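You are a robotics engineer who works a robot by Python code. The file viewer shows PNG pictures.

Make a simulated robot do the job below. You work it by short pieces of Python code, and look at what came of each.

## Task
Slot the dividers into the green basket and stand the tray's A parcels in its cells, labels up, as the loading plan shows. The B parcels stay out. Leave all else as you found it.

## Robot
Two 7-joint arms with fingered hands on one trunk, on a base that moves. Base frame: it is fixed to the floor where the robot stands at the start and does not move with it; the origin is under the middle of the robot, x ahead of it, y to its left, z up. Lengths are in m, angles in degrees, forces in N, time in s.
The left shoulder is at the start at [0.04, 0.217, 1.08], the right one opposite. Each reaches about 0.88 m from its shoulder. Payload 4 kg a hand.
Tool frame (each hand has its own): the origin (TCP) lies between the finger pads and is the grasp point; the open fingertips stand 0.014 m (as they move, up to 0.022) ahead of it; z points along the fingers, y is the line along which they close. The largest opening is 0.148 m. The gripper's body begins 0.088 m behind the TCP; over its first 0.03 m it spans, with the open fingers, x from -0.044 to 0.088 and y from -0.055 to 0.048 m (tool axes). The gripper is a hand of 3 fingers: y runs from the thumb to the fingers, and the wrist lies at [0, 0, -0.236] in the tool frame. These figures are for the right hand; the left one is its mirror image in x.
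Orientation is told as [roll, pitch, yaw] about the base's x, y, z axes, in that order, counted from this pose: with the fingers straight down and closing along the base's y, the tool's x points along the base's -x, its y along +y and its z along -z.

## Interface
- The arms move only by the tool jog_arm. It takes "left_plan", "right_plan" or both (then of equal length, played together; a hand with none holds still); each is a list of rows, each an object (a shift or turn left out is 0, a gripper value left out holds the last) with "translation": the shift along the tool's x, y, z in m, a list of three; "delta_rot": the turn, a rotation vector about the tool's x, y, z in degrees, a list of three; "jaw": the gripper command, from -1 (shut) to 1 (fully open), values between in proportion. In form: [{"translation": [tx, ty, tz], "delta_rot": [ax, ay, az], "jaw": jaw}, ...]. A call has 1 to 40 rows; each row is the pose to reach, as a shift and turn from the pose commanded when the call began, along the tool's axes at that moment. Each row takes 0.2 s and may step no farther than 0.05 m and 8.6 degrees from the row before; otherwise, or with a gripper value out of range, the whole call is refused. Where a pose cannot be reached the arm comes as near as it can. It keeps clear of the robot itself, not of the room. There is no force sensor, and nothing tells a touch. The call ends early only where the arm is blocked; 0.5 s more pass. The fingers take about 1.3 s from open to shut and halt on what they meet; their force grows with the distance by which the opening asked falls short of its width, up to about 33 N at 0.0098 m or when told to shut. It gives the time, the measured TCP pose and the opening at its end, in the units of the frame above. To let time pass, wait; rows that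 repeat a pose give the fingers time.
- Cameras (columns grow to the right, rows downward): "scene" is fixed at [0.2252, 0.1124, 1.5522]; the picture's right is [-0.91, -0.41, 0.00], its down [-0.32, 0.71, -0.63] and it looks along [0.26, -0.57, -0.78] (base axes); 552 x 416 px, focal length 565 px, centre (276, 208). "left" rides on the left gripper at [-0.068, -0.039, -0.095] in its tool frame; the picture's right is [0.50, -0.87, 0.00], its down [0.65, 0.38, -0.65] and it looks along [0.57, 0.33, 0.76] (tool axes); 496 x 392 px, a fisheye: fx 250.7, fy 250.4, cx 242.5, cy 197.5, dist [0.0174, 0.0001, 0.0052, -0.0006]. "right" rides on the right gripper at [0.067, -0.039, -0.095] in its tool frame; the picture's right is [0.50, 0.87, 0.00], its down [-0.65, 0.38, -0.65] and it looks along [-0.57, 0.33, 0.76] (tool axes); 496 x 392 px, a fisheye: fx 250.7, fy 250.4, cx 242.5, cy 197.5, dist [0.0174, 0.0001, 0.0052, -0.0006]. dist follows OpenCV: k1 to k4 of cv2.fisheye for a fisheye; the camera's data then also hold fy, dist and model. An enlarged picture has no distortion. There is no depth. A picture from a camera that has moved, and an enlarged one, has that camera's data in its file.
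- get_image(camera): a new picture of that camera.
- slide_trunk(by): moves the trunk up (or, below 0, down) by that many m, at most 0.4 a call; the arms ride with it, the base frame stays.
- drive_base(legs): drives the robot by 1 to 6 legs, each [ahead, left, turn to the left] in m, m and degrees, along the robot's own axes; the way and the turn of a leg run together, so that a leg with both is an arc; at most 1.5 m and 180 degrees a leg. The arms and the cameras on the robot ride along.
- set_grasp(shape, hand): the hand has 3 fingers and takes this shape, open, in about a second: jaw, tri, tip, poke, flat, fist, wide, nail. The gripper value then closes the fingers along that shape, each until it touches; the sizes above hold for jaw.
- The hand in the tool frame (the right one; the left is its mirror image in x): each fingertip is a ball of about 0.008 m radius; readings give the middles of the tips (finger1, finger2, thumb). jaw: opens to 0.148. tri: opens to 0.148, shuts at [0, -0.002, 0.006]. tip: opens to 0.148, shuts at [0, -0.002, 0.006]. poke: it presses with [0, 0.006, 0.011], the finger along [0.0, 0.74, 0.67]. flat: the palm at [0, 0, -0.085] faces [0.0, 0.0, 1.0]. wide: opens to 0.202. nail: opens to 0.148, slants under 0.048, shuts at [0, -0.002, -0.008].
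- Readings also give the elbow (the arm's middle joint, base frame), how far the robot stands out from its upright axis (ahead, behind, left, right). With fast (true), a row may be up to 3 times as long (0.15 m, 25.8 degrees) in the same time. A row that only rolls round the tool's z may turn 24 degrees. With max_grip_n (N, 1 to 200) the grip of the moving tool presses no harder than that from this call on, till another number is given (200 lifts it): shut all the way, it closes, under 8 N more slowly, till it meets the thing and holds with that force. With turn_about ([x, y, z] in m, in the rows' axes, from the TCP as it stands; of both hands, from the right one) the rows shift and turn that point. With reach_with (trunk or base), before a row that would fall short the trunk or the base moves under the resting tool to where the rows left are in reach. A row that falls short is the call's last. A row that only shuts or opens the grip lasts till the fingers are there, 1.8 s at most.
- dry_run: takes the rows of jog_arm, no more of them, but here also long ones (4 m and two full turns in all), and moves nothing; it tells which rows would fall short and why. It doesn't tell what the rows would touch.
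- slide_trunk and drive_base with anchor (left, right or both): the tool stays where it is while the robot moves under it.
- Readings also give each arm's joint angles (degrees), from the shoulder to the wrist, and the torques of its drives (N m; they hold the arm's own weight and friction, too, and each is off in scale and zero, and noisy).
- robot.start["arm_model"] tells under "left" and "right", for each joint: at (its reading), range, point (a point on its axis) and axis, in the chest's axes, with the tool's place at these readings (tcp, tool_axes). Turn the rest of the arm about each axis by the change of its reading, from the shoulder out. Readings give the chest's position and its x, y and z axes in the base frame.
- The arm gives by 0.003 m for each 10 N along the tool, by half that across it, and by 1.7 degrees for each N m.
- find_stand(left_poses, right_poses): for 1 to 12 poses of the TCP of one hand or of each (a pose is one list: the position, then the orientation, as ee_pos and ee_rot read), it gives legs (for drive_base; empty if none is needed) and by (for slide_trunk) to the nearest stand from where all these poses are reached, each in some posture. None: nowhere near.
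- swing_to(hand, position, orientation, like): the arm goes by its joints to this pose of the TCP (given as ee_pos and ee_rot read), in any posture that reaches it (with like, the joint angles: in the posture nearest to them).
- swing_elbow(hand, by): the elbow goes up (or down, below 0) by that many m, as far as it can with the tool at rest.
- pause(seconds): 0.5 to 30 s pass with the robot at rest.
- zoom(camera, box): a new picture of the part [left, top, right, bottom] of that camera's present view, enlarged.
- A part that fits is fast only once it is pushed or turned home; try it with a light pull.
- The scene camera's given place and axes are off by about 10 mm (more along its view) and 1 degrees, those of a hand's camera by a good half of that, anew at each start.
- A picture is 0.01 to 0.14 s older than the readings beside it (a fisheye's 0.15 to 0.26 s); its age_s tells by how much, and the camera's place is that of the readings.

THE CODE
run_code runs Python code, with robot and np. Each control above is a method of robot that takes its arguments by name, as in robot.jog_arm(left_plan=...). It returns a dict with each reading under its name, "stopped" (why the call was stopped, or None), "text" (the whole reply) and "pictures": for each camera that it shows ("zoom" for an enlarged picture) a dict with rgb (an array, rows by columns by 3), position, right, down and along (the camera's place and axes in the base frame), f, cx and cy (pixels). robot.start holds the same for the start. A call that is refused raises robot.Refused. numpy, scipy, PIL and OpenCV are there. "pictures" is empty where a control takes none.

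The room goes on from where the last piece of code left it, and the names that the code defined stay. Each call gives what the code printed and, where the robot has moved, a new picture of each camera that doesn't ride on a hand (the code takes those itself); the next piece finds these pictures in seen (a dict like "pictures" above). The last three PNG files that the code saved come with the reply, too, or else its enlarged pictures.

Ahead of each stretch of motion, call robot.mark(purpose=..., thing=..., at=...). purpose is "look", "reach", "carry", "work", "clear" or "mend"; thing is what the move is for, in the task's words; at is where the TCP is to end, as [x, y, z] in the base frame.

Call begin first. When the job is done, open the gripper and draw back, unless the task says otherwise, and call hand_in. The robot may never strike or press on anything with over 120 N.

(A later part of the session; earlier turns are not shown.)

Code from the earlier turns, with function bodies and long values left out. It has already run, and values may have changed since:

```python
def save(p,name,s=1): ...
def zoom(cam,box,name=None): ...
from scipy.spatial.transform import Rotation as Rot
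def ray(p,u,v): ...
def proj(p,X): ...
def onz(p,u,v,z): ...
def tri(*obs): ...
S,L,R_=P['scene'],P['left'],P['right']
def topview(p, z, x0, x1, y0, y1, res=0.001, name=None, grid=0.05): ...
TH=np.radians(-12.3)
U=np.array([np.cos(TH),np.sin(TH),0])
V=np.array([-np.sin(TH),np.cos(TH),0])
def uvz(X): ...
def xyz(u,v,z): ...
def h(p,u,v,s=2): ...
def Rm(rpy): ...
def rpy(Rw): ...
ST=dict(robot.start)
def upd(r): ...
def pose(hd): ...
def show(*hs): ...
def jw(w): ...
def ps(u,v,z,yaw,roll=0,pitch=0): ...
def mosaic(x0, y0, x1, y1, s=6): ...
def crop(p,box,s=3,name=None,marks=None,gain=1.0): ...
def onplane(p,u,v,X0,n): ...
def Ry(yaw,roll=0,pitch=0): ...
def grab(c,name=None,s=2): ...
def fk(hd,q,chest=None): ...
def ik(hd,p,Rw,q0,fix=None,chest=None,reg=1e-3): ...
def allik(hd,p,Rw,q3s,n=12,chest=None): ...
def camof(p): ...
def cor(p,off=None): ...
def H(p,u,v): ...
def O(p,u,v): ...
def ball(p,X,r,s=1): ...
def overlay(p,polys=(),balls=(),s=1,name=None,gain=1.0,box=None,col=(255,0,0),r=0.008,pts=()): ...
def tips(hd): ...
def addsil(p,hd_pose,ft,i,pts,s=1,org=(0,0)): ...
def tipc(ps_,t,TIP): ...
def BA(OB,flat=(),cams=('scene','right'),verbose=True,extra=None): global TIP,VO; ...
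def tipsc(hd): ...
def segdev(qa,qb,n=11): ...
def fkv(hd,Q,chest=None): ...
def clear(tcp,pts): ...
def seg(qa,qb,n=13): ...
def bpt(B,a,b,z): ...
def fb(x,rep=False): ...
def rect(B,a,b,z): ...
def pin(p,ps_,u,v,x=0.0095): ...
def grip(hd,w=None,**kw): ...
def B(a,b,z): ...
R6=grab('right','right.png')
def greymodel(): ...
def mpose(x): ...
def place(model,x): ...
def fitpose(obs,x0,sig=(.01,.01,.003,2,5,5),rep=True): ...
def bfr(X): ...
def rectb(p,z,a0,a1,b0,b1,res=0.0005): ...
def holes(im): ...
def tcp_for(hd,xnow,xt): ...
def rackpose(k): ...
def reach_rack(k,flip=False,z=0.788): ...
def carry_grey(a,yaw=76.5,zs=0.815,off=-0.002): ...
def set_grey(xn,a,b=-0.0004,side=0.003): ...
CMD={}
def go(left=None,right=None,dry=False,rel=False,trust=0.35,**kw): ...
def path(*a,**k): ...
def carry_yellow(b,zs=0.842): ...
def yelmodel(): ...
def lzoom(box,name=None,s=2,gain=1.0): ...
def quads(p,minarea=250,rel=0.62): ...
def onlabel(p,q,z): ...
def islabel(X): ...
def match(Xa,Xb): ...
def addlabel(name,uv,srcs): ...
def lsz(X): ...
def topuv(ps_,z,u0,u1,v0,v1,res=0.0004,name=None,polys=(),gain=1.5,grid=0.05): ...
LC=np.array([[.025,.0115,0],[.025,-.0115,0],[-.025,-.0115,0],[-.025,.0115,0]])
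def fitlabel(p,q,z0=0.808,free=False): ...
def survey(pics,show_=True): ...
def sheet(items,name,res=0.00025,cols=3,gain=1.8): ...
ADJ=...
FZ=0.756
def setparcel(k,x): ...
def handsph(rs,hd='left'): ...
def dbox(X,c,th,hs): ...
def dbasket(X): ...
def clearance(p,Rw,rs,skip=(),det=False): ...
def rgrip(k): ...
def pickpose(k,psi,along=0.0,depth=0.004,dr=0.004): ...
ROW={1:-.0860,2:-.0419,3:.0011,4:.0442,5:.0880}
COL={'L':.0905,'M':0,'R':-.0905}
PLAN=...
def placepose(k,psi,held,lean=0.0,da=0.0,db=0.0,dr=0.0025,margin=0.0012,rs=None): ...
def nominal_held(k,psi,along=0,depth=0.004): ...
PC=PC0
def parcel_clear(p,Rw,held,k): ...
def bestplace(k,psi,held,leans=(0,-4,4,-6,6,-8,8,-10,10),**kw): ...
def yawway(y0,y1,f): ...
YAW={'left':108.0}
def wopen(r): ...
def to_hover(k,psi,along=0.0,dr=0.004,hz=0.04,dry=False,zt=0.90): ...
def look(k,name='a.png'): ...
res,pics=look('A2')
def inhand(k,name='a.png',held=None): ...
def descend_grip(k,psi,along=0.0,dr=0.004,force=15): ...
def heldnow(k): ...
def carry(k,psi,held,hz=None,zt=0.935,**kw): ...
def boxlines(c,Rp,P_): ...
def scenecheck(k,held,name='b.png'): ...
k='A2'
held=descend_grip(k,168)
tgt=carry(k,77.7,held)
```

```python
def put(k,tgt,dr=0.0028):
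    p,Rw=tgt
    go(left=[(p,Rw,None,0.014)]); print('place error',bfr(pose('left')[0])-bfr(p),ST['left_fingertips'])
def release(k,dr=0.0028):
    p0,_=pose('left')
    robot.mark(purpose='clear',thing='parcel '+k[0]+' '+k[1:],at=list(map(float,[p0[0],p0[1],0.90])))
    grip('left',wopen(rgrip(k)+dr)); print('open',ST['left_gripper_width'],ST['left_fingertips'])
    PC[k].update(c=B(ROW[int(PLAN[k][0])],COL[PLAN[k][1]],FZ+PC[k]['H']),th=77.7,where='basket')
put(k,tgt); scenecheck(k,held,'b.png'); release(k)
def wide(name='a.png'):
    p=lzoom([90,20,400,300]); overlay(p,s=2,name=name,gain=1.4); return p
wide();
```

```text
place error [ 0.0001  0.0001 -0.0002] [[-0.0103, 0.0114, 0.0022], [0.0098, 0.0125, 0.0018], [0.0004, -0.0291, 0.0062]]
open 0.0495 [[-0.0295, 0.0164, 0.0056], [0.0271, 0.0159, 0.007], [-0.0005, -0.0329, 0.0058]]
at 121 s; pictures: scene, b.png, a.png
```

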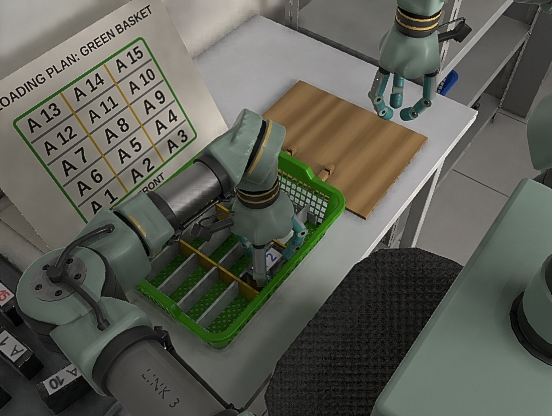

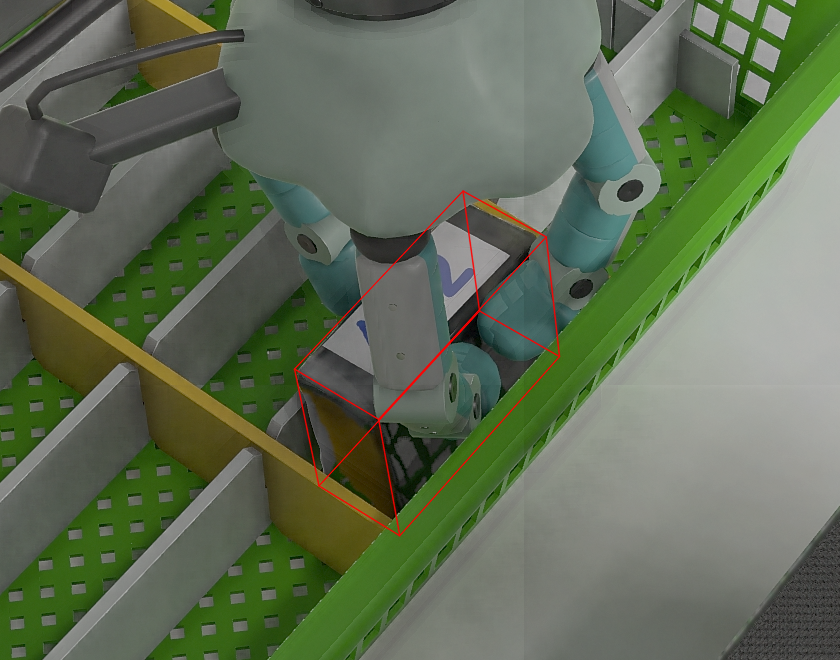

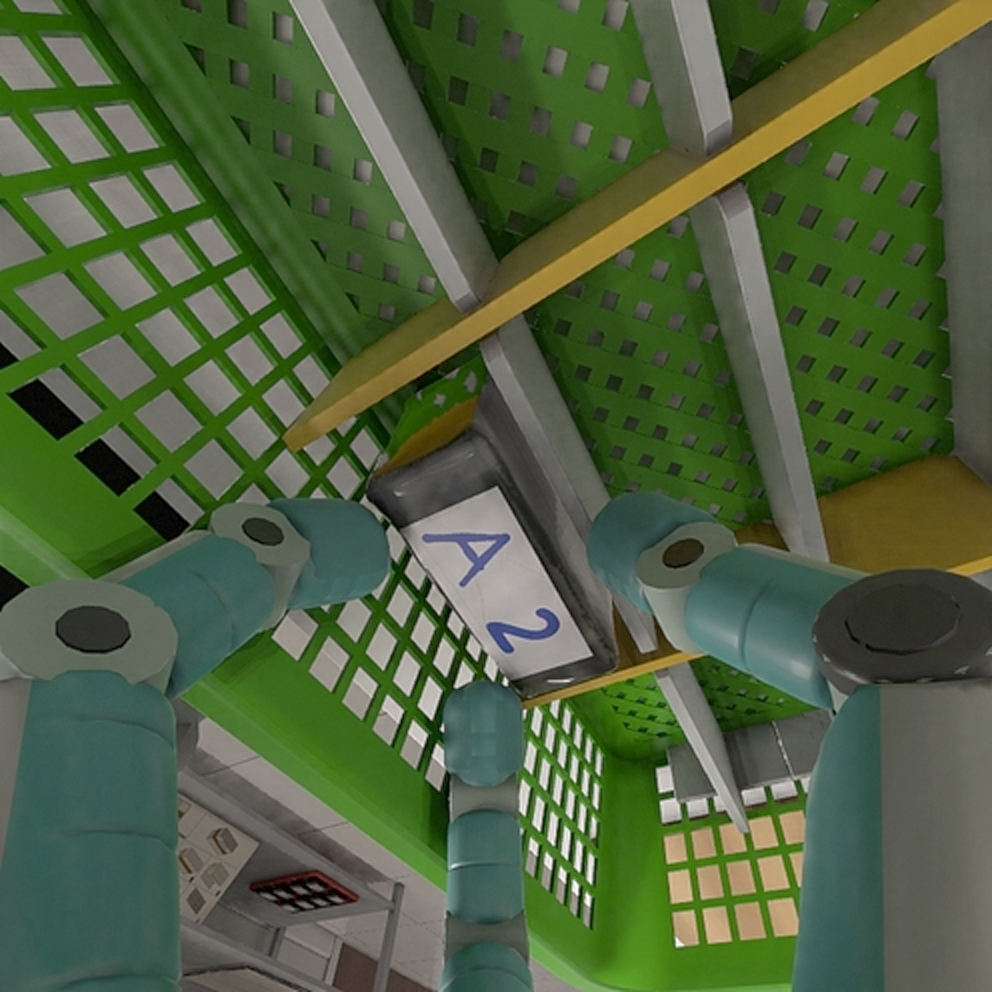

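```python
def fetch(k,psi,along=0.0,dr=0.004,zt=0.90,stop=None,close=True):
    p,Rw,y,r=pickpose(k,psi,along,dr=dr); p0,R0_=pose('left'); y0=YAW['left']; wp=[]
    print(k,'pick clearance',clearance(p,Rw,r,(k,),True))
    if p0[2]<zt-0.01:
        wp+=[(p0+[0,0,0.012]-R0_[:,2]*0.012,None,None,0.02)]; p0=p0+[0,0,zt-p0[2]]-np.r_[R0_[:2,2],0]*0.04; wp+=[(p0,Ry(y0))]
    ov=p.copy(); ov[2]=zt-0.015; mid=p0+(ov-p0)*0.5; mid[2]=max(zt,mid[2])
    if uvz(ov)[0]>0.74 and uvz(p0)[1]<0.0: mid=xyz(0.70,0.03+0.25*(uvz(ov)[1]-0.05),zt)
    f=np.linalg.norm(mid-p0)/(np.linalg.norm(mid-p0)+np.linalg.norm(ov-mid))
    if abs(y-y0)>200: wp+=[((p0+mid)/2,Ry(yawway(y0,y,f/2))),(mid,Ry(yawway(y0,y,f))),((mid+ov)/2,Ry(yawway(y0,y,(1+f)/2)))]
    else: wp+=[(mid,Ry(yawway(y0,y,f)))]
    wp+=[(ov,Rw,jw(wopen(r))),(p+[0,0,0.03],None,None,0.035)]
    wp+=[(p+[0,0,stop],None,None,0.006)] if stop else [(p,None,None,0.013)]
    kw=dict(wmax=8.0) if abs(y-y0)<110 else dict(wmax=14,fast=True)
    if not go(left=wp,dry=True,wmax=kw['wmax']): return None
    robot.mark(purpose='reach',thing='parcel '+k[0]+' '+k[1:],at=list(map(float,p)))
    go(left=wp,**kw); YAW['left']=y; show('left'); e=pose('left')[0]-p; print('pick error uvz',uvz(e))
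    if stop or not close or np.linalg.norm(e)>0.004: return None
    return pinch(k)
def pinch(k,force=15):
    grip('left',wopen(rgrip(k)-0.0065),max_grip_n=force); print('width',ST['left_gripper_width'],ST['left_fingertips'])
    return heldnow(k)
k='A1'; held=fetch(k,168); inhand(k,'c.png',held)
if abs(ST['left_gripper_width']-0.040)<0.004:
    tgt=carry(k,77.7,held); inhand(k,'a.png',held); scenecheck(k,held);
```

```text
A1 pick clearance [('A14', 0.0035), ('A15', 0.0046), ('A12', 0.0212)]
every row is in reach
left xyz [0.7145, -0.0451, 0.8051] uvz [0.7077 0.1081 0.8051] rot [0.0, 0.1, 168.5] w 0.0502 q [81.8, 34.0, -82.6, 77.3, -133.5, 111.0, 97.6] elbow [0.4779 0.2765 1.0409]
t 124.9 stopped None base [0.093, -0.1435, -12.1] chest [0.096, -0.1452, 1.0819]
pick error uvz [-0.0001 -0.0004  0.0013]
width 0.0374 [[-0.0134, 0.013, 0.0013], [0.0118, 0.0132, 0.0013], [-0.0003, -0.0298, 0.0063]]
held [-0.0003 -0.0089 -0.0032] from tips y -0.0089 gap 0.0268
A1 place lean 6 da 0.0015 drop 0.006 parcel clear 0.0039 [('basket', 0.0013), ('grey', 0.0023), ('yellow', 0.0102)]
every row is in reach
left xyz [0.4682, -0.2303, 0.869] uvz [ 0.5065 -0.1253  0.869 ] rot [6.1, 0.2, 77.7] w 0.0347 q [89.5, 14.0, -85.3, 109.6, -121.0, 114.6, 58.0] elbow [0.5237 0.1535 1.0817]
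t 130.2 stopped None base [0.093, -0.1435, -12.1] chest [0.0974, -0.1465, 1.0836]
[[-0.0081, 0.0125, 0.0014], [0.0091, 0.0116, 0.0018], [-0.0003, -0.0298, 0.0063]]
at 130 s; pictures: scene, c.png, a.png, b.png
```

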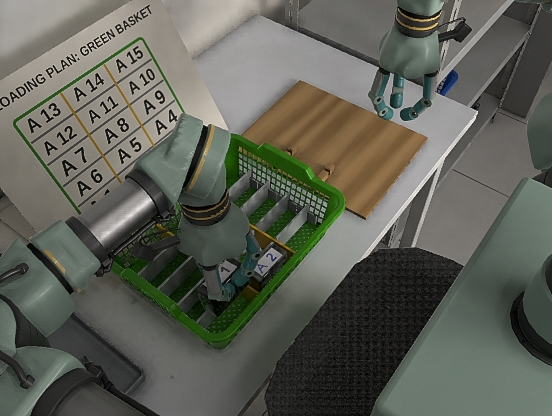

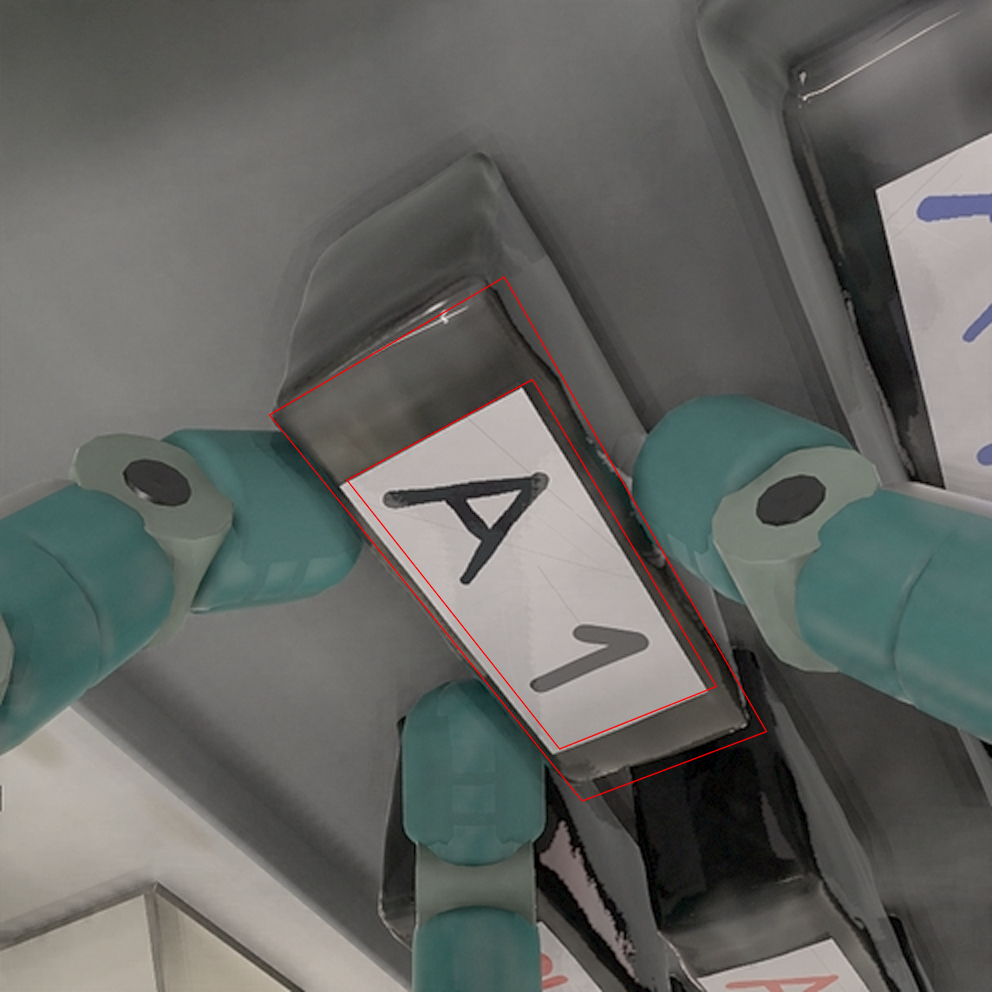

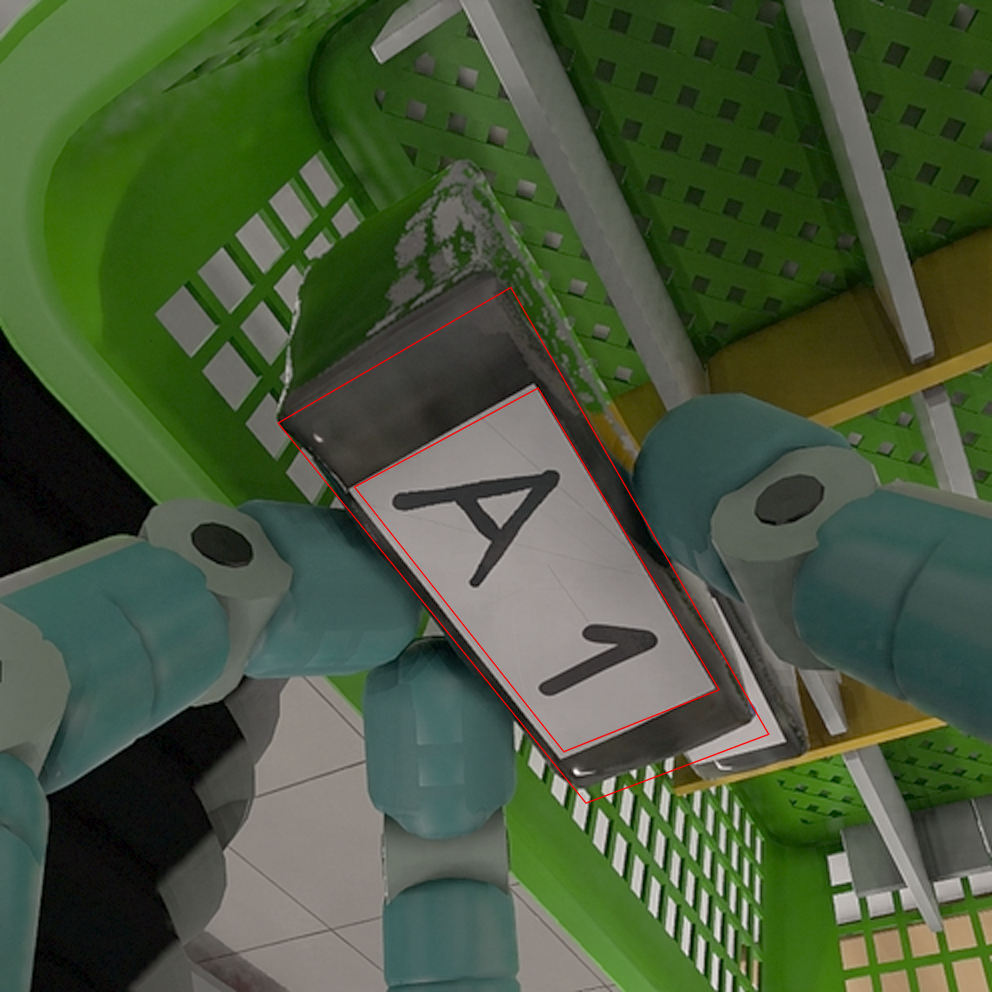

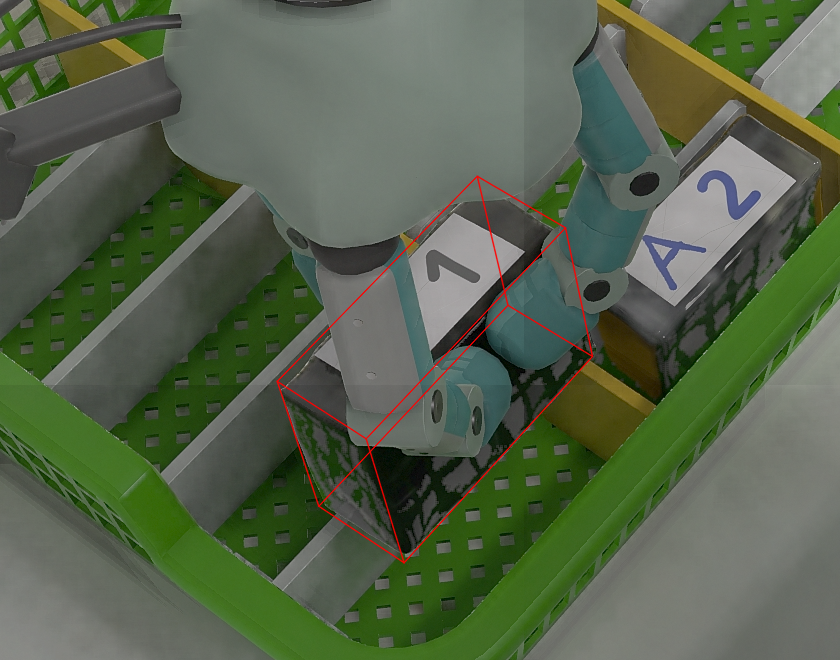

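```python
put(k,tgt); release(k); wide('c.png')
k='A9'; fetch(k,2,along=0.005,dr=0.003,stop=0.018)
res,pics=look(k,'a.png')
def basketview(name='b.png',s=4):
    M=mosaic(90,125,355,355,s=s); overlay(M,name=name,gain=1.4); return M
basketview();
```

```text
place error [-0.0001 -0.0015 -0.0009] [[-0.0081, 0.0125, 0.0014], [0.0091, 0.0116, 0.0018], [-0.0003, -0.0298, 0.0063]]
open 0.0486 [[-0.0299, 0.0161, 0.0057], [0.0273, 0.0158, 0.0056], [0.0009, -0.0323, 0.0059]]
A9 pick clearance [('A14', 0.0003), ('B7', 0.0049), ('A4', 0.0217)]
every row is in reach
left xyz [0.7355, 0.0791, 0.8252] uvz [0.7018 0.234  0.8252] rot [0.1, 0.2, 2.0] w 0.0495 q [96.7, 44.4, -106.8, 72.7, -110.8, 95.9, -78.0] elbow [0.4425 0.3319 1.1085]
t 138.1 stopped None base [0.093, -0.1435, -12.1] chest [0.097, -0.1452, 1.0818]
pick error uvz [-0.0019 -0.001   0.0196]
A9 [0.7024 0.2277 0.8108] 2.2 0.2 1 [0.8108]
A4 [0.799  0.2357 0.8124] -30.2 0.21 1 [0.8124]
label moved by [0.001  0.0014 0.0012] 0.07001647898262994
at 138 s; pictures: scene, c.png, a.png, b.png
```

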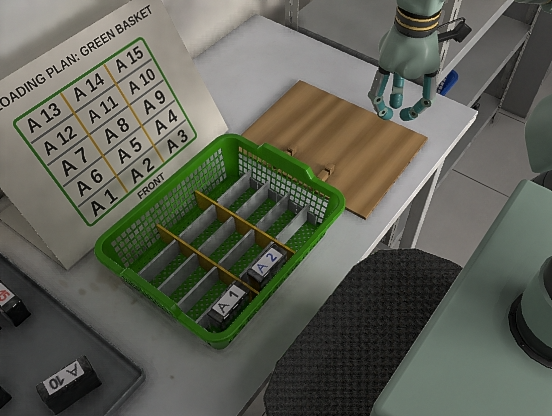

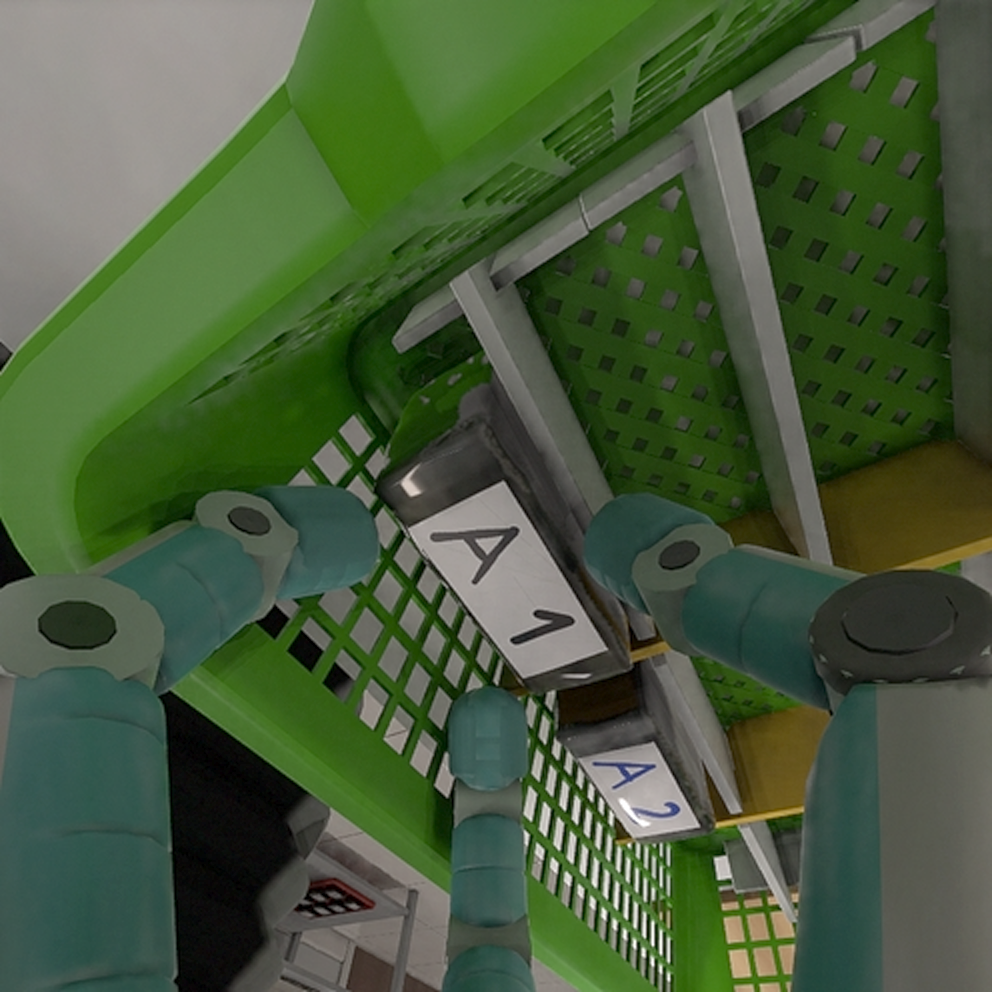

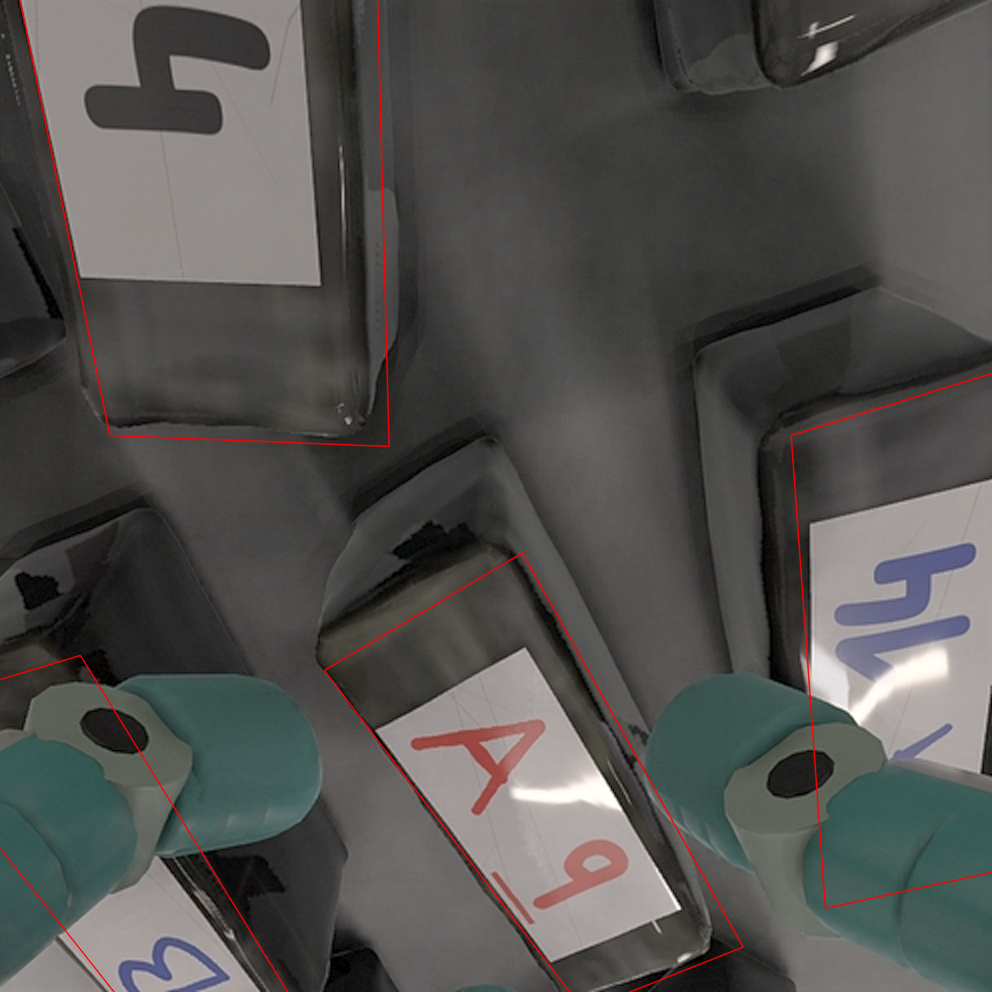

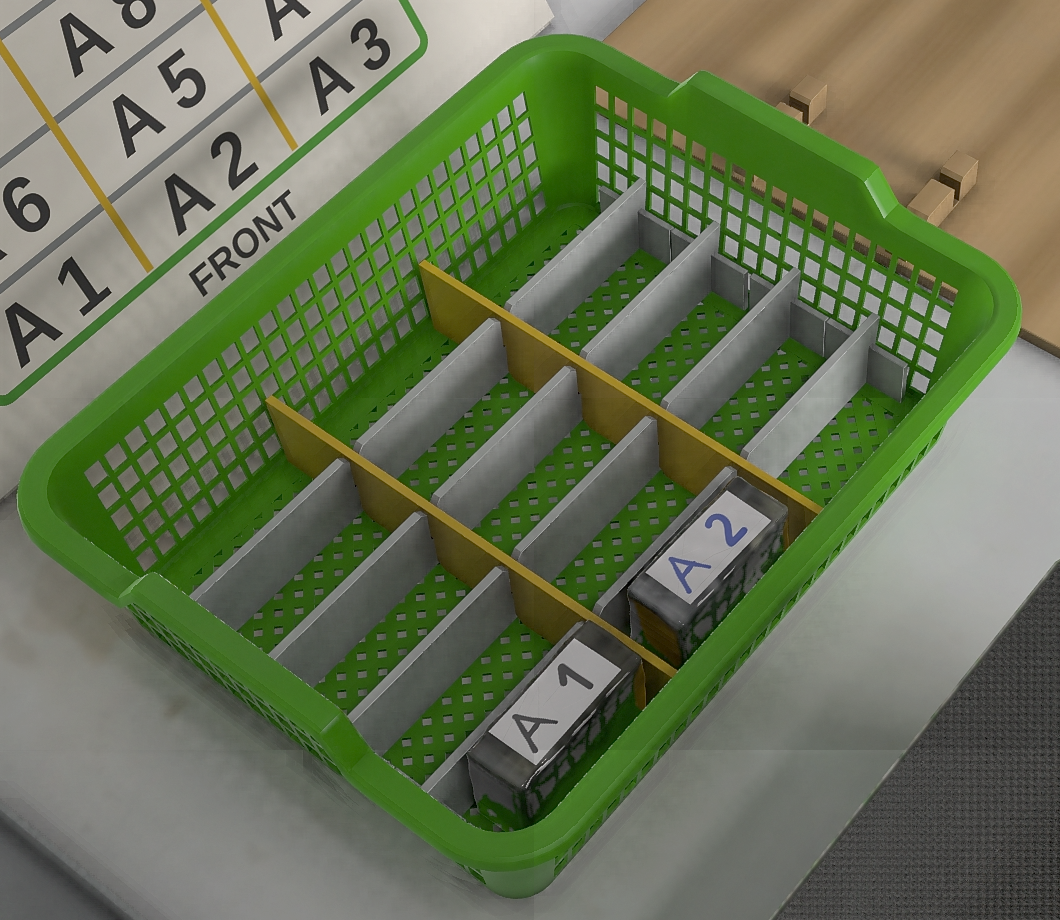

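```python
for q_ in PC.values():
    if q_['where']=='tray': q_['c']=q_['c']+0.001*U+0.0008*V
p,Rw,y,r=pickpose(k,2,0.004,dr=0.003)
go(left=[(p+[0,0,0.016],Rw,None,0.003),(p,None,None,0.008)]); print('pick error uvz',uvz(pose('left')[0]-p))
held=pinch(k); inhand(k,'c.png',held)
if abs(ST['left_gripper_width']-0.039)<0.005:
    tgt=carry(k,77.7,held); inhand(k,'a.png',held); scenecheck(k,held);
```

```text
pick error uvz [-0.     -0.0005  0.0009]
width 0.0381 [[-0.0133, 0.0128, 0.001], [0.0128, 0.0134, 0.0016], [0.0, -0.0293, 0.0061]]
held [ 0.0037 -0.0086 -0.0035] from tips y -0.0087 gap 0.0262
A9 place lean 0 da 0 drop 0.0035 parcel clear 0.005 [('grey', 0.0016), ('yellow', 0.0037), ('basket', 0.0089)]
every row is in reach
left xyz [0.5062, -0.4202, 0.8679] uvz [ 0.5841 -0.3027  0.8679] rot [-0.3, 0.3, 77.5] w 0.036 q [93.4, -15.1, -90.0, 66.1, -122.4, 109.4, 45.8] elbow [ 0.5065 -0.0285  1.1032]
t 145.7 stopped None base [0.093, -0.1435, -12.1] chest [0.0963, -0.1475, 1.0812]
[[-0.0105, 0.0127, 0.002], [0.0101, 0.0133, 0.0021], [0.0, -0.0293, 0.0061]]
at 146 s; pictures: scene, c.png, a.png, b.png
```

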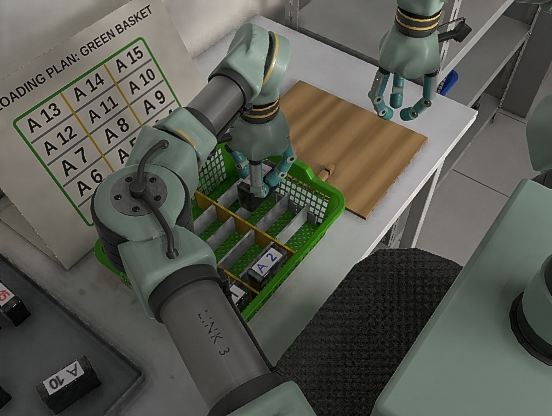

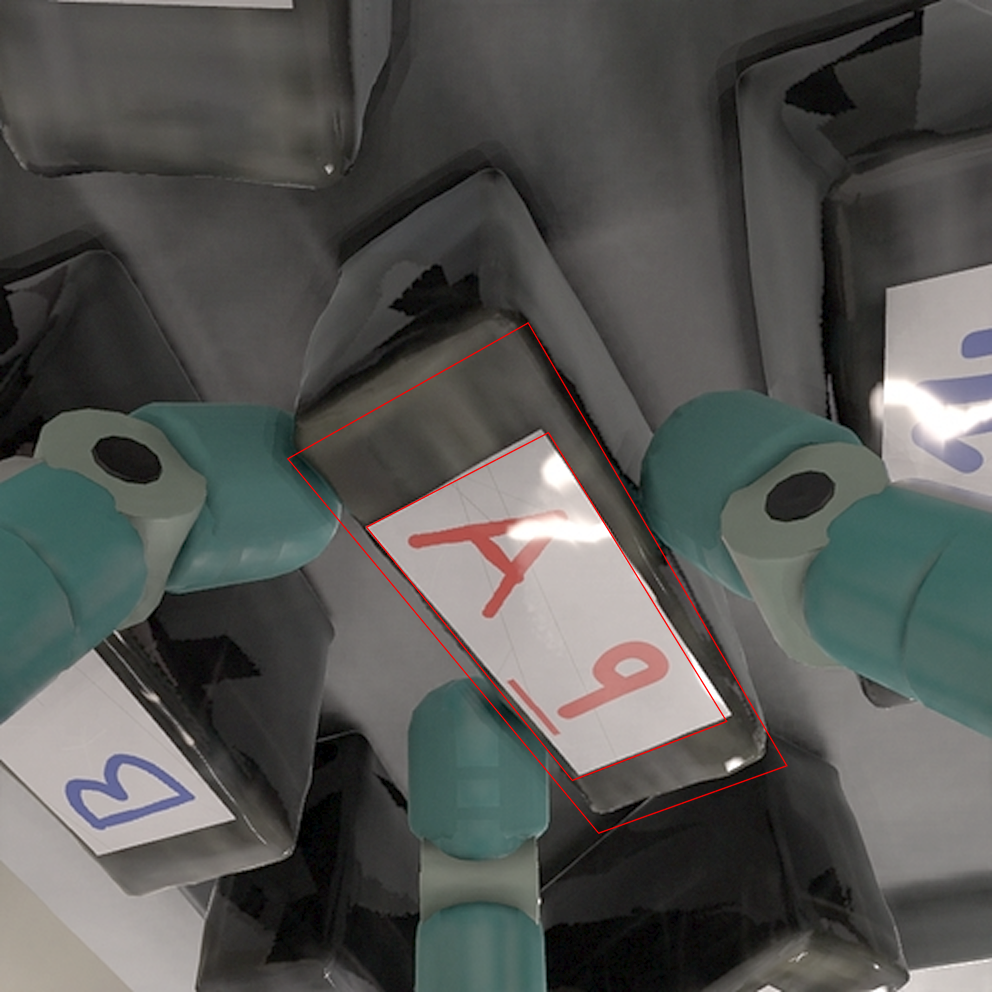

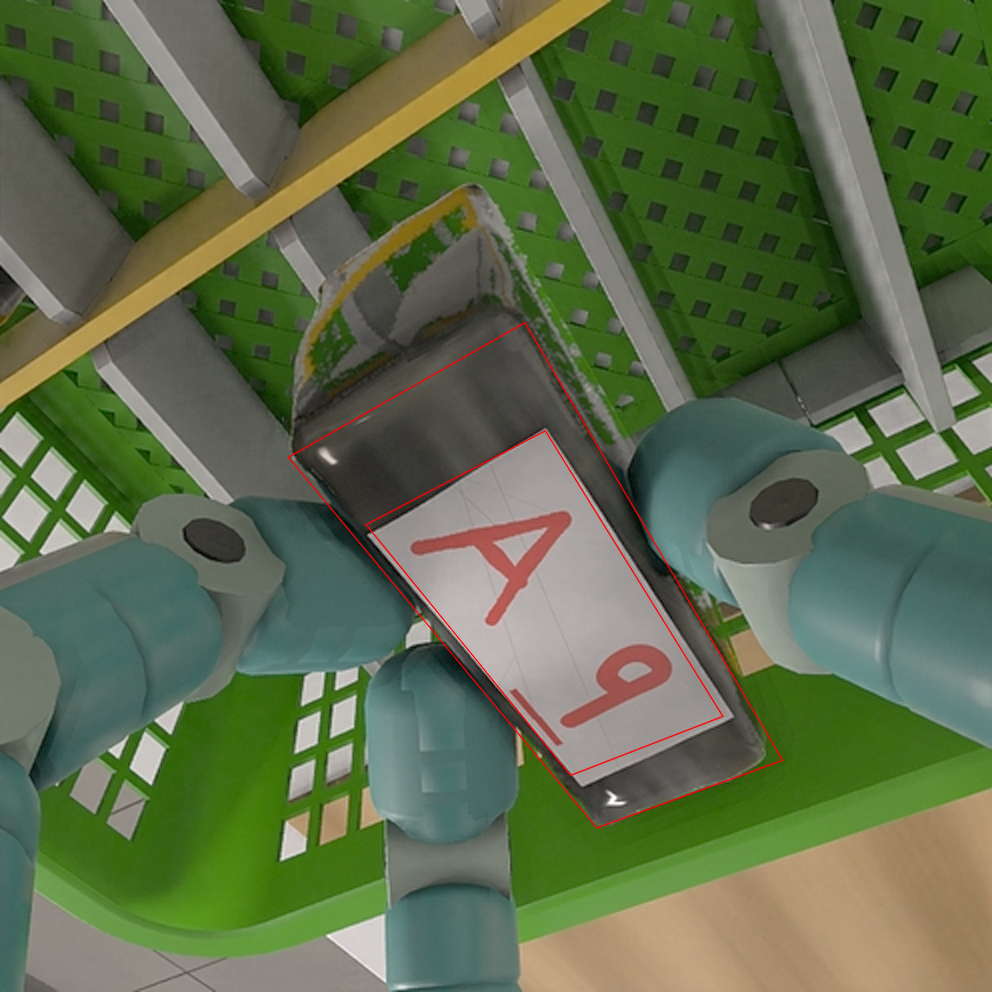

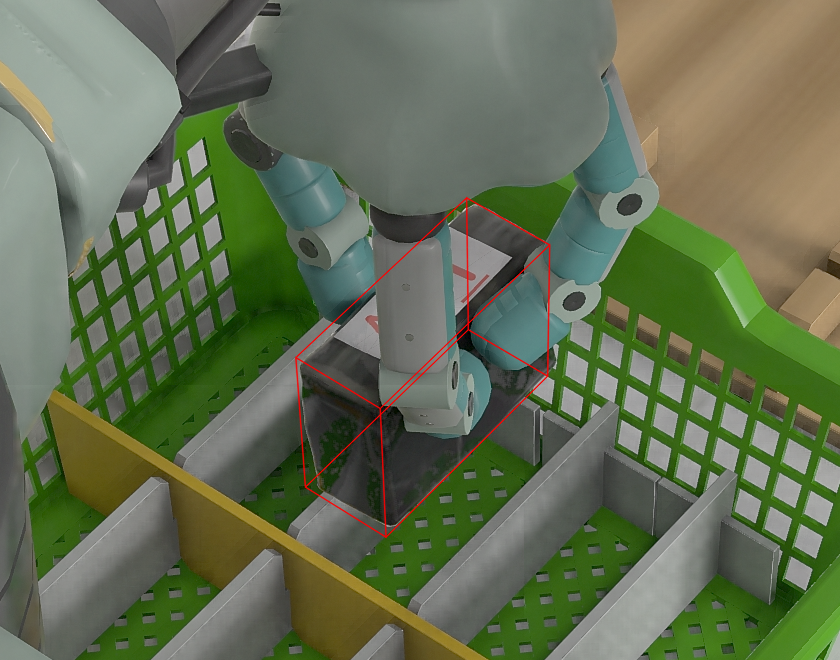

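```python
put(k,tgt); release(k); wide('c.png')
k='A10'; held=fetch(k,63)
if held is not None and abs(ST['left_gripper_width']-0.039)<0.005:
    tgt=carry(k,-102.3,held); 
    if tgt: inhand(k,'a.png',held); scenecheck(k,held);
```

```text
place error [0.0006 0.0019 0.0005] [[-0.0105, 0.0127, 0.002], [0.0101, 0.0133, 0.0021], [0.0, -0.0293, 0.0061]]
open 0.0493 [[-0.0286, 0.0172, 0.0063], [0.0282, 0.0168, 0.0063], [0.0008, -0.0322, 0.006]]
A10 pick clearance [('A5', 0.0318), ('A14', 0.0634), ('basket', 0.0976)]
every row is in reach
left xyz [0.6116, -0.0246, 0.809] uvz [0.6028 0.1063 0.809 ] rot [0.0, 0.1, 63.5] w 0.0503 q [90.0, 45.4, -96.3, 107.1, -123.2, 101.0, 16.2] elbow [0.4417 0.3318 1.0747]
t 153.4 stopped None base [0.093, -0.1435, -12.1] chest [0.0974, -0.1458, 1.0787]
pick error uvz [0.0021 0.0015 0.0007]
width 0.0372 [[-0.0116, 0.014, 0.0024], [0.0109, 0.0132, 0.002], [-0.0008, -0.0304, 0.0064]]
held [ 0.0015 -0.0074 -0.0038] from tips y -0.009 gap 0.0278
A10 place lean 8 da 0 drop 0.008 parcel clear 0.0039 [('A9', 0.0013), ('grey', 0.0078), ('basket', 0.0106)]
left hand would fall short: row 17, 18, 19, 20, 21 (row 17: joint 2 at its end (1 is at the shoulder); short by 0.008 m and 3.0 degrees; no clear posture reaches the last pose from here; it does with the base 0.1 m ahead and 0.0 to the left; it does with the tool turned by [-6.0, -29.0, 0.0] degrees about the base axes; with reach_with the robot looks for a place from which the rows are in reach)
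left fingertips at the last pose, as now bent (base frame): [[0.584, -0.456, 0.863], [0.589, -0.434, 0.863], [0.544, -0.436, 0.865]]
at 154 s; pictures: scene, c.png
```

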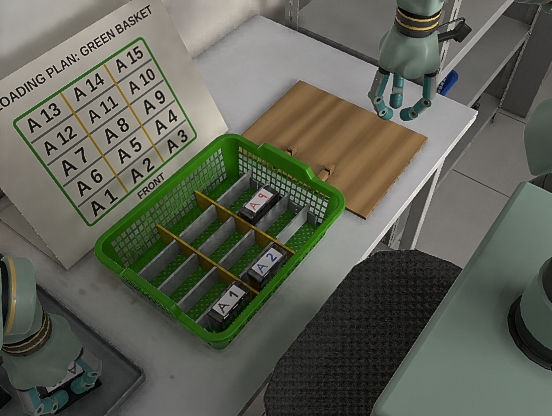

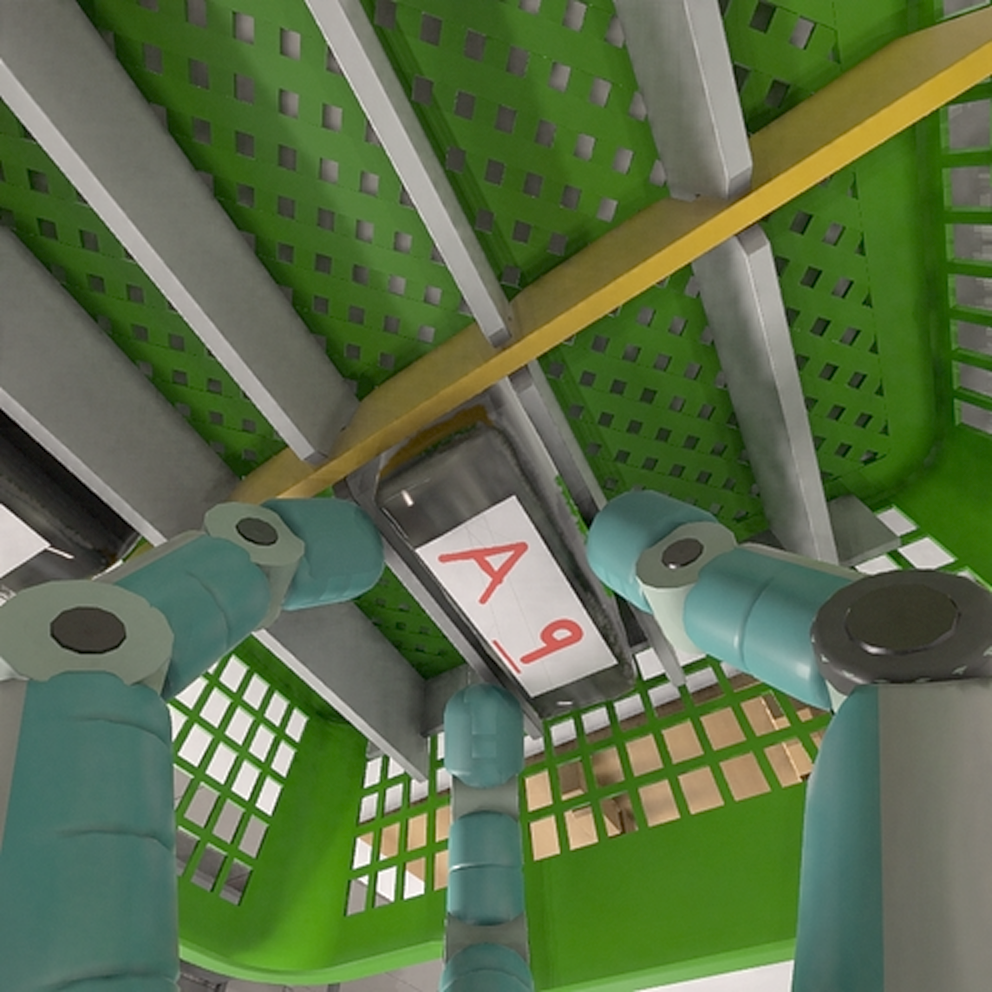

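```python
pp=[(266,400),(266,388),(270,376),(300,333),(340,282),(353,264),(376,250),(412,249),(440,257),(462,268)]
base=uvz([*ST['robot x, y, heading'][:2],0])
for z in(0.88,0.92,0.96):
    X=np.array([uvz(onz(cor(S),*q,z))-base for q in pp])[:,:2]
    print(z,np.round(X,3).tolist()); print('  support',[round(float((X@[np.cos(a),np.sin(a)]).max()),3) for a in np.radians([0,12,30,45,60,-12,-30,-45,-60])])
Rr=grab('right','right.png')
for nm,p_,uvs in[('h6',R6,[(812,470),(900,380),(960,440)])]:
    for uu,vv in uvs:
        o,d=ray(cor(p_),uu/2,vv/2); o=uvz(o)-base; d=uvz(d); n=np.array([-d[1],d[0]]);n/=np.linalg.norm(n); t=-(o[:2]@d[:2])/(d[:2]@d[:2]); print(nm,o[:2]@n,o+d*t)
```

```text
0.88 [[0.232, 0.099], [0.241, 0.087], [0.247, 0.072], [0.251, 0.003], [0.252, -0.093], [0.253, -0.129], [0.24, -0.17], [0.199, -0.203], [0.161, -0.215], [0.128, -0.217]]
  support [0.253, 0.256, 0.252, 0.234, 0.202, 0.275, 0.293, 0.29, 0.276]
0.92 [[0.223, 0.11], [0.231, 0.099], [0.236, 0.085], [0.241, 0.019], [0.241, -0.071], [0.243, -0.105], [0.23, -0.143], [0.192, -0.174], [0.156, -0.186], [0.124, -0.187]]
  support [0.243, 0.249, 0.25, 0.235, 0.207, 0.259, 0.271, 0.264, 0.247]
0.96 [[0.214, 0.121], [0.222, 0.111], [0.226, 0.098], [0.23, 0.036], [0.231, -0.048], [0.232, -0.08], [0.221, -0.116], [0.185, -0.145], [0.151, -0.156], [0.121, -0.158]]
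  support [0.232, 0.242, 0.247, 0.237, 0.212, 0.244, 0.249, 0.238, 0.218]
h6 0.03634238007214606 [-0.0099 -0.035   0.6343]
h6 0.15876617011042 [-0.0006 -0.1588  0.6299]
h6 0.16815648658221113 [ 0.003  -0.1681  0.7173]
at 154 s; pictures: right.png
```

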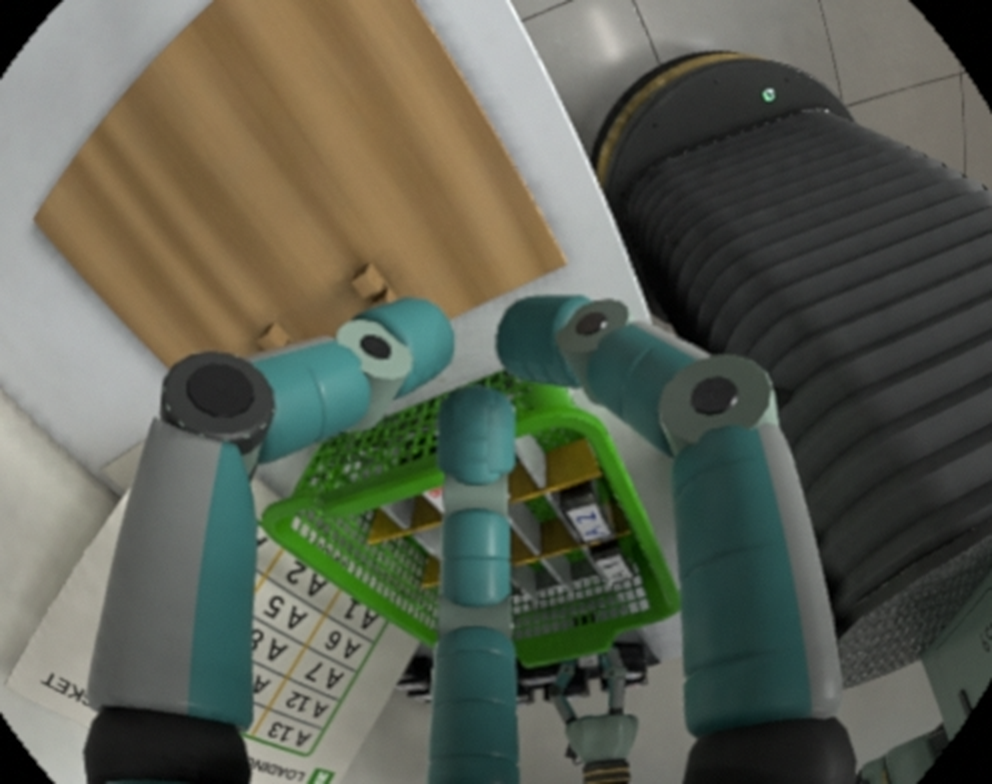

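```python
keys={'A7':(0.915,0.283,0.93),'A13':(0.915,0.167,0.93),'A8':(0.915,0.052,0.93),'A6':(0.60,0.283,0.81),'A5':(0.588,0.22,0.81),'A11':(0.81,0.29,0.81),'2L':(0.54,-0.126,0.82),'1R':(0.535,-0.307,0.82),'5R':(0.67,-0.307,0.93),'3L':(0.585,-0.126,0.82),'5L':(0.65,-0.126,0.82)}
def armgeo(ub,vb,h,pt):
    c,s=np.cos(np.radians(h)),np.sin(np.radians(h)); sh=np.array([ub+c*.04-s*.217,vb+s*.04+c*.217,1.08]); w=np.array([pt[0],pt[1],pt[2]+.236]); d=w-sh; D=np.linalg.norm(d)
    ca=(D*D+.366**2-.283**2)/(2*D*.366); al=np.degrees(np.arccos(np.clip(ca,-1,1))); dr=np.degrees(np.arctan2(d[1],d[0]))
    return D,dr+al-h,sh[1]+.366*np.sin(np.radians(dr+al)),sh
sup=lambda h:np.interp(abs(h),[0,12,30,45,60,75,90],[.238,.248,.253,.243,.22,.20,.185])
for ub,vb,h in[(0.135,-0.12,-45),(0.14,-0.11,-50),(0.15,-0.08,-60),(0.16,-0.06,-60),(0.16,-0.04,-70),(0.17,-0.03,-75),(0.15,-0.04,-70),(0.16,-0.08,-60)]:
    g={k:armgeo(ub,vb,h,p) for k,p in keys.items()}
    print(ub,vb,h,'table gap',round(0.41-ub-sup(h),3),'sh',np.round(g['A7'][3][:2],3),'D',{k:round(v[0],3) for k,v in g.items() if k in('A7','A13','A8','2L','3L','5R')},'q2',round(min(v[1] for v in g.values())),round(max(v[1] for v in g.values())),'elbow v',round(max(v[2] for v in g.values()),3))
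print(robot.find_stand(left_poses=[ps(.915,.283,.81,168),ps(.915,.052,.81,168),ps(.915,.17,.90,168),ps(.54,-.126,.82,78),ps(.67,-.307,.82,-102),ps(.6,.283,.81,168)])['text'])
```

```text
0.135 -0.12 -45 table gap 0.032 sh [0.317 0.005] D {'A7': np.float64(0.665), 'A13': np.float64(0.626), 'A8': np.float64(0.606), '2L': np.float64(0.26), '5R': np.float64(0.479), '3L': np.float64(0.3)} q2 34 133 elbow v 0.371
0.14 -0.11 -50 table gap 0.035 sh [ 0.332 -0.001] D {'A7': np.float64(0.654), 'A13': np.float64(0.613), 'A8': np.float64(0.592), '2L': np.float64(0.244), '5R': np.float64(0.464), '3L': np.float64(0.283)} q2 39 140 elbow v 0.365
0.15 -0.08 -60 table gap 0.04 sh [ 0.358 -0.006] D {'A7': np.float64(0.634), 'A13': np.float64(0.59), 'A8': np.float64(0.567), '2L': np.float64(0.219), '5R': np.float64(0.442), '3L': np.float64(0.258)} q2 47 155 elbow v 0.36
0.16 -0.06 -60 table gap 0.03 sh [0.368 0.014] D {'A7': np.float64(0.616), 'A13': np.float64(0.575), 'A8': np.float64(0.555), '2L': np.float64(0.223), '5R': np.float64(0.449), '3L': np.float64(0.259)} q2 43 155 elbow v 0.38
0.16 -0.04 -70 table gap 0.043 sh [ 0.378 -0.003] D {'A7': np.float64(0.615), 'A13': np.float64(0.57), 'A8': np.float64(0.547), '2L': np.float64(0.205), '5R': np.float64(0.43), '3L': np.float64(0.242)} q2 54 168 elbow v 0.361
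0.17 -0.03 -75 table gap 0.04 sh [ 0.39  -0.012] D {'A7': np.float64(0.609), 'A13': np.float64(0.561), 'A8': np.float64(0.536), '2L': np.float64(0.19), '5R': np.float64(0.415), '3L': np.float64(0.227)} q2 59 175 elbow v 0.35
0.15 -0.04 -70 table gap 0.053 sh [ 0.368 -0.003] D {'A7': np.float64(0.624), 'A13': np.float64(0.58), 'A8': np.float64(0.557), '2L': np.float64(0.213), '5R': np.float64(0.437), '3L': np.float64(0.251)} q2 56 166 elbow v 0.362
0.16 -0.08 -60 table gap 0.03 sh [ 0.368 -0.006] D {'A7': np.float64(0.625), 'A13': np.float64(0.58), 'A8': np.float64(0.557), '2L': np.float64(0.211), '5R': np.float64(0.435), '3L': np.float64(0.249)} q2 46 156 elbow v 0.359
legs: [[0.075, 0.225, 0.0], [0.0, 0.0, -90.0]]
by: -0.2
at 154 s; pictures: scene
```

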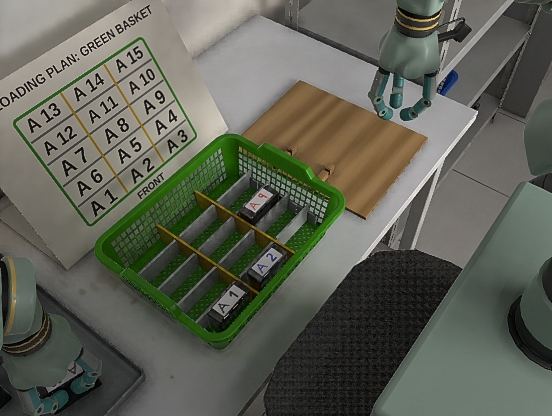

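```python
def leg_to(ub,vb,h):
    x,y,hd=ST['robot x, y, heading']; d=xyz(ub,vb,0)[:2]-[x,y]; turn=np.degrees(TH)+h-hd; a=np.radians(hd+turn/2); k_=np.sinc(np.radians(turn)/2/np.pi)
    return [float((np.cos(a)*d[0]+np.sin(a)*d[1])/k_),float((-np.sin(a)*d[0]+np.cos(a)*d[1])/k_),float(turn)]
p0,_=pose('left')
robot.mark(purpose='carry',thing='parcel A 10',at=list(map(float,B(ROW[4],COL['R'],0.82))))
go(left=[(p0+[0,0,0.03],None,None,0.02),(p0+[0,0,0.128],None,None,0.04)])
lg=leg_to(0.113,-0.155,-32); print(lg)
r=upd(robot.drive_base(legs=[lg])); CMD.clear(); show(); print(ST['stands out'],ST['left_fingertips'],uvz([*ST['robot x, y, heading'][:2],0]))
YAW['left']=ST['left_ee_rot'][2]
inhand(k,'a.png',held);
```

```text
[0.001386363700539765, -0.036065437189994526, -32.199999999999996]
left xyz [0.579, -0.352, 0.9338] uvz [ 0.6407 -0.2206  0.9338] rot [0.0, 0.2, 30.8] w 0.0349 q [105.1, 44.8, -94.4, 104.9, -115.8, 114.0, 8.1] elbow [0.6209 0.0602 1.1552]
right xyz [0.0524, -0.6809, 0.9497] uvz [ 0.1962 -0.6541  0.9497] rot [-0.2, -0.1, -12.3] w 0.0152 q [116.3, 77.8, -96.9, 126.7, -119.5, 126.8, 62.7] elbow [-0.075  -0.7047  1.1246]
t 158.0 stopped None base [0.0825, -0.1722, -44.5] chest [0.0803, -0.1776, 1.0778]
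[0.558, 0.276, 0.521, 0.636] [[-0.0101, 0.0112, 0.0029], [0.0108, 0.0128, 0.0026], [-0.0008, -0.0304, 0.0064]] [ 0.1173 -0.1507  0.    ]
at 158 s; pictures: scene, a.png
```

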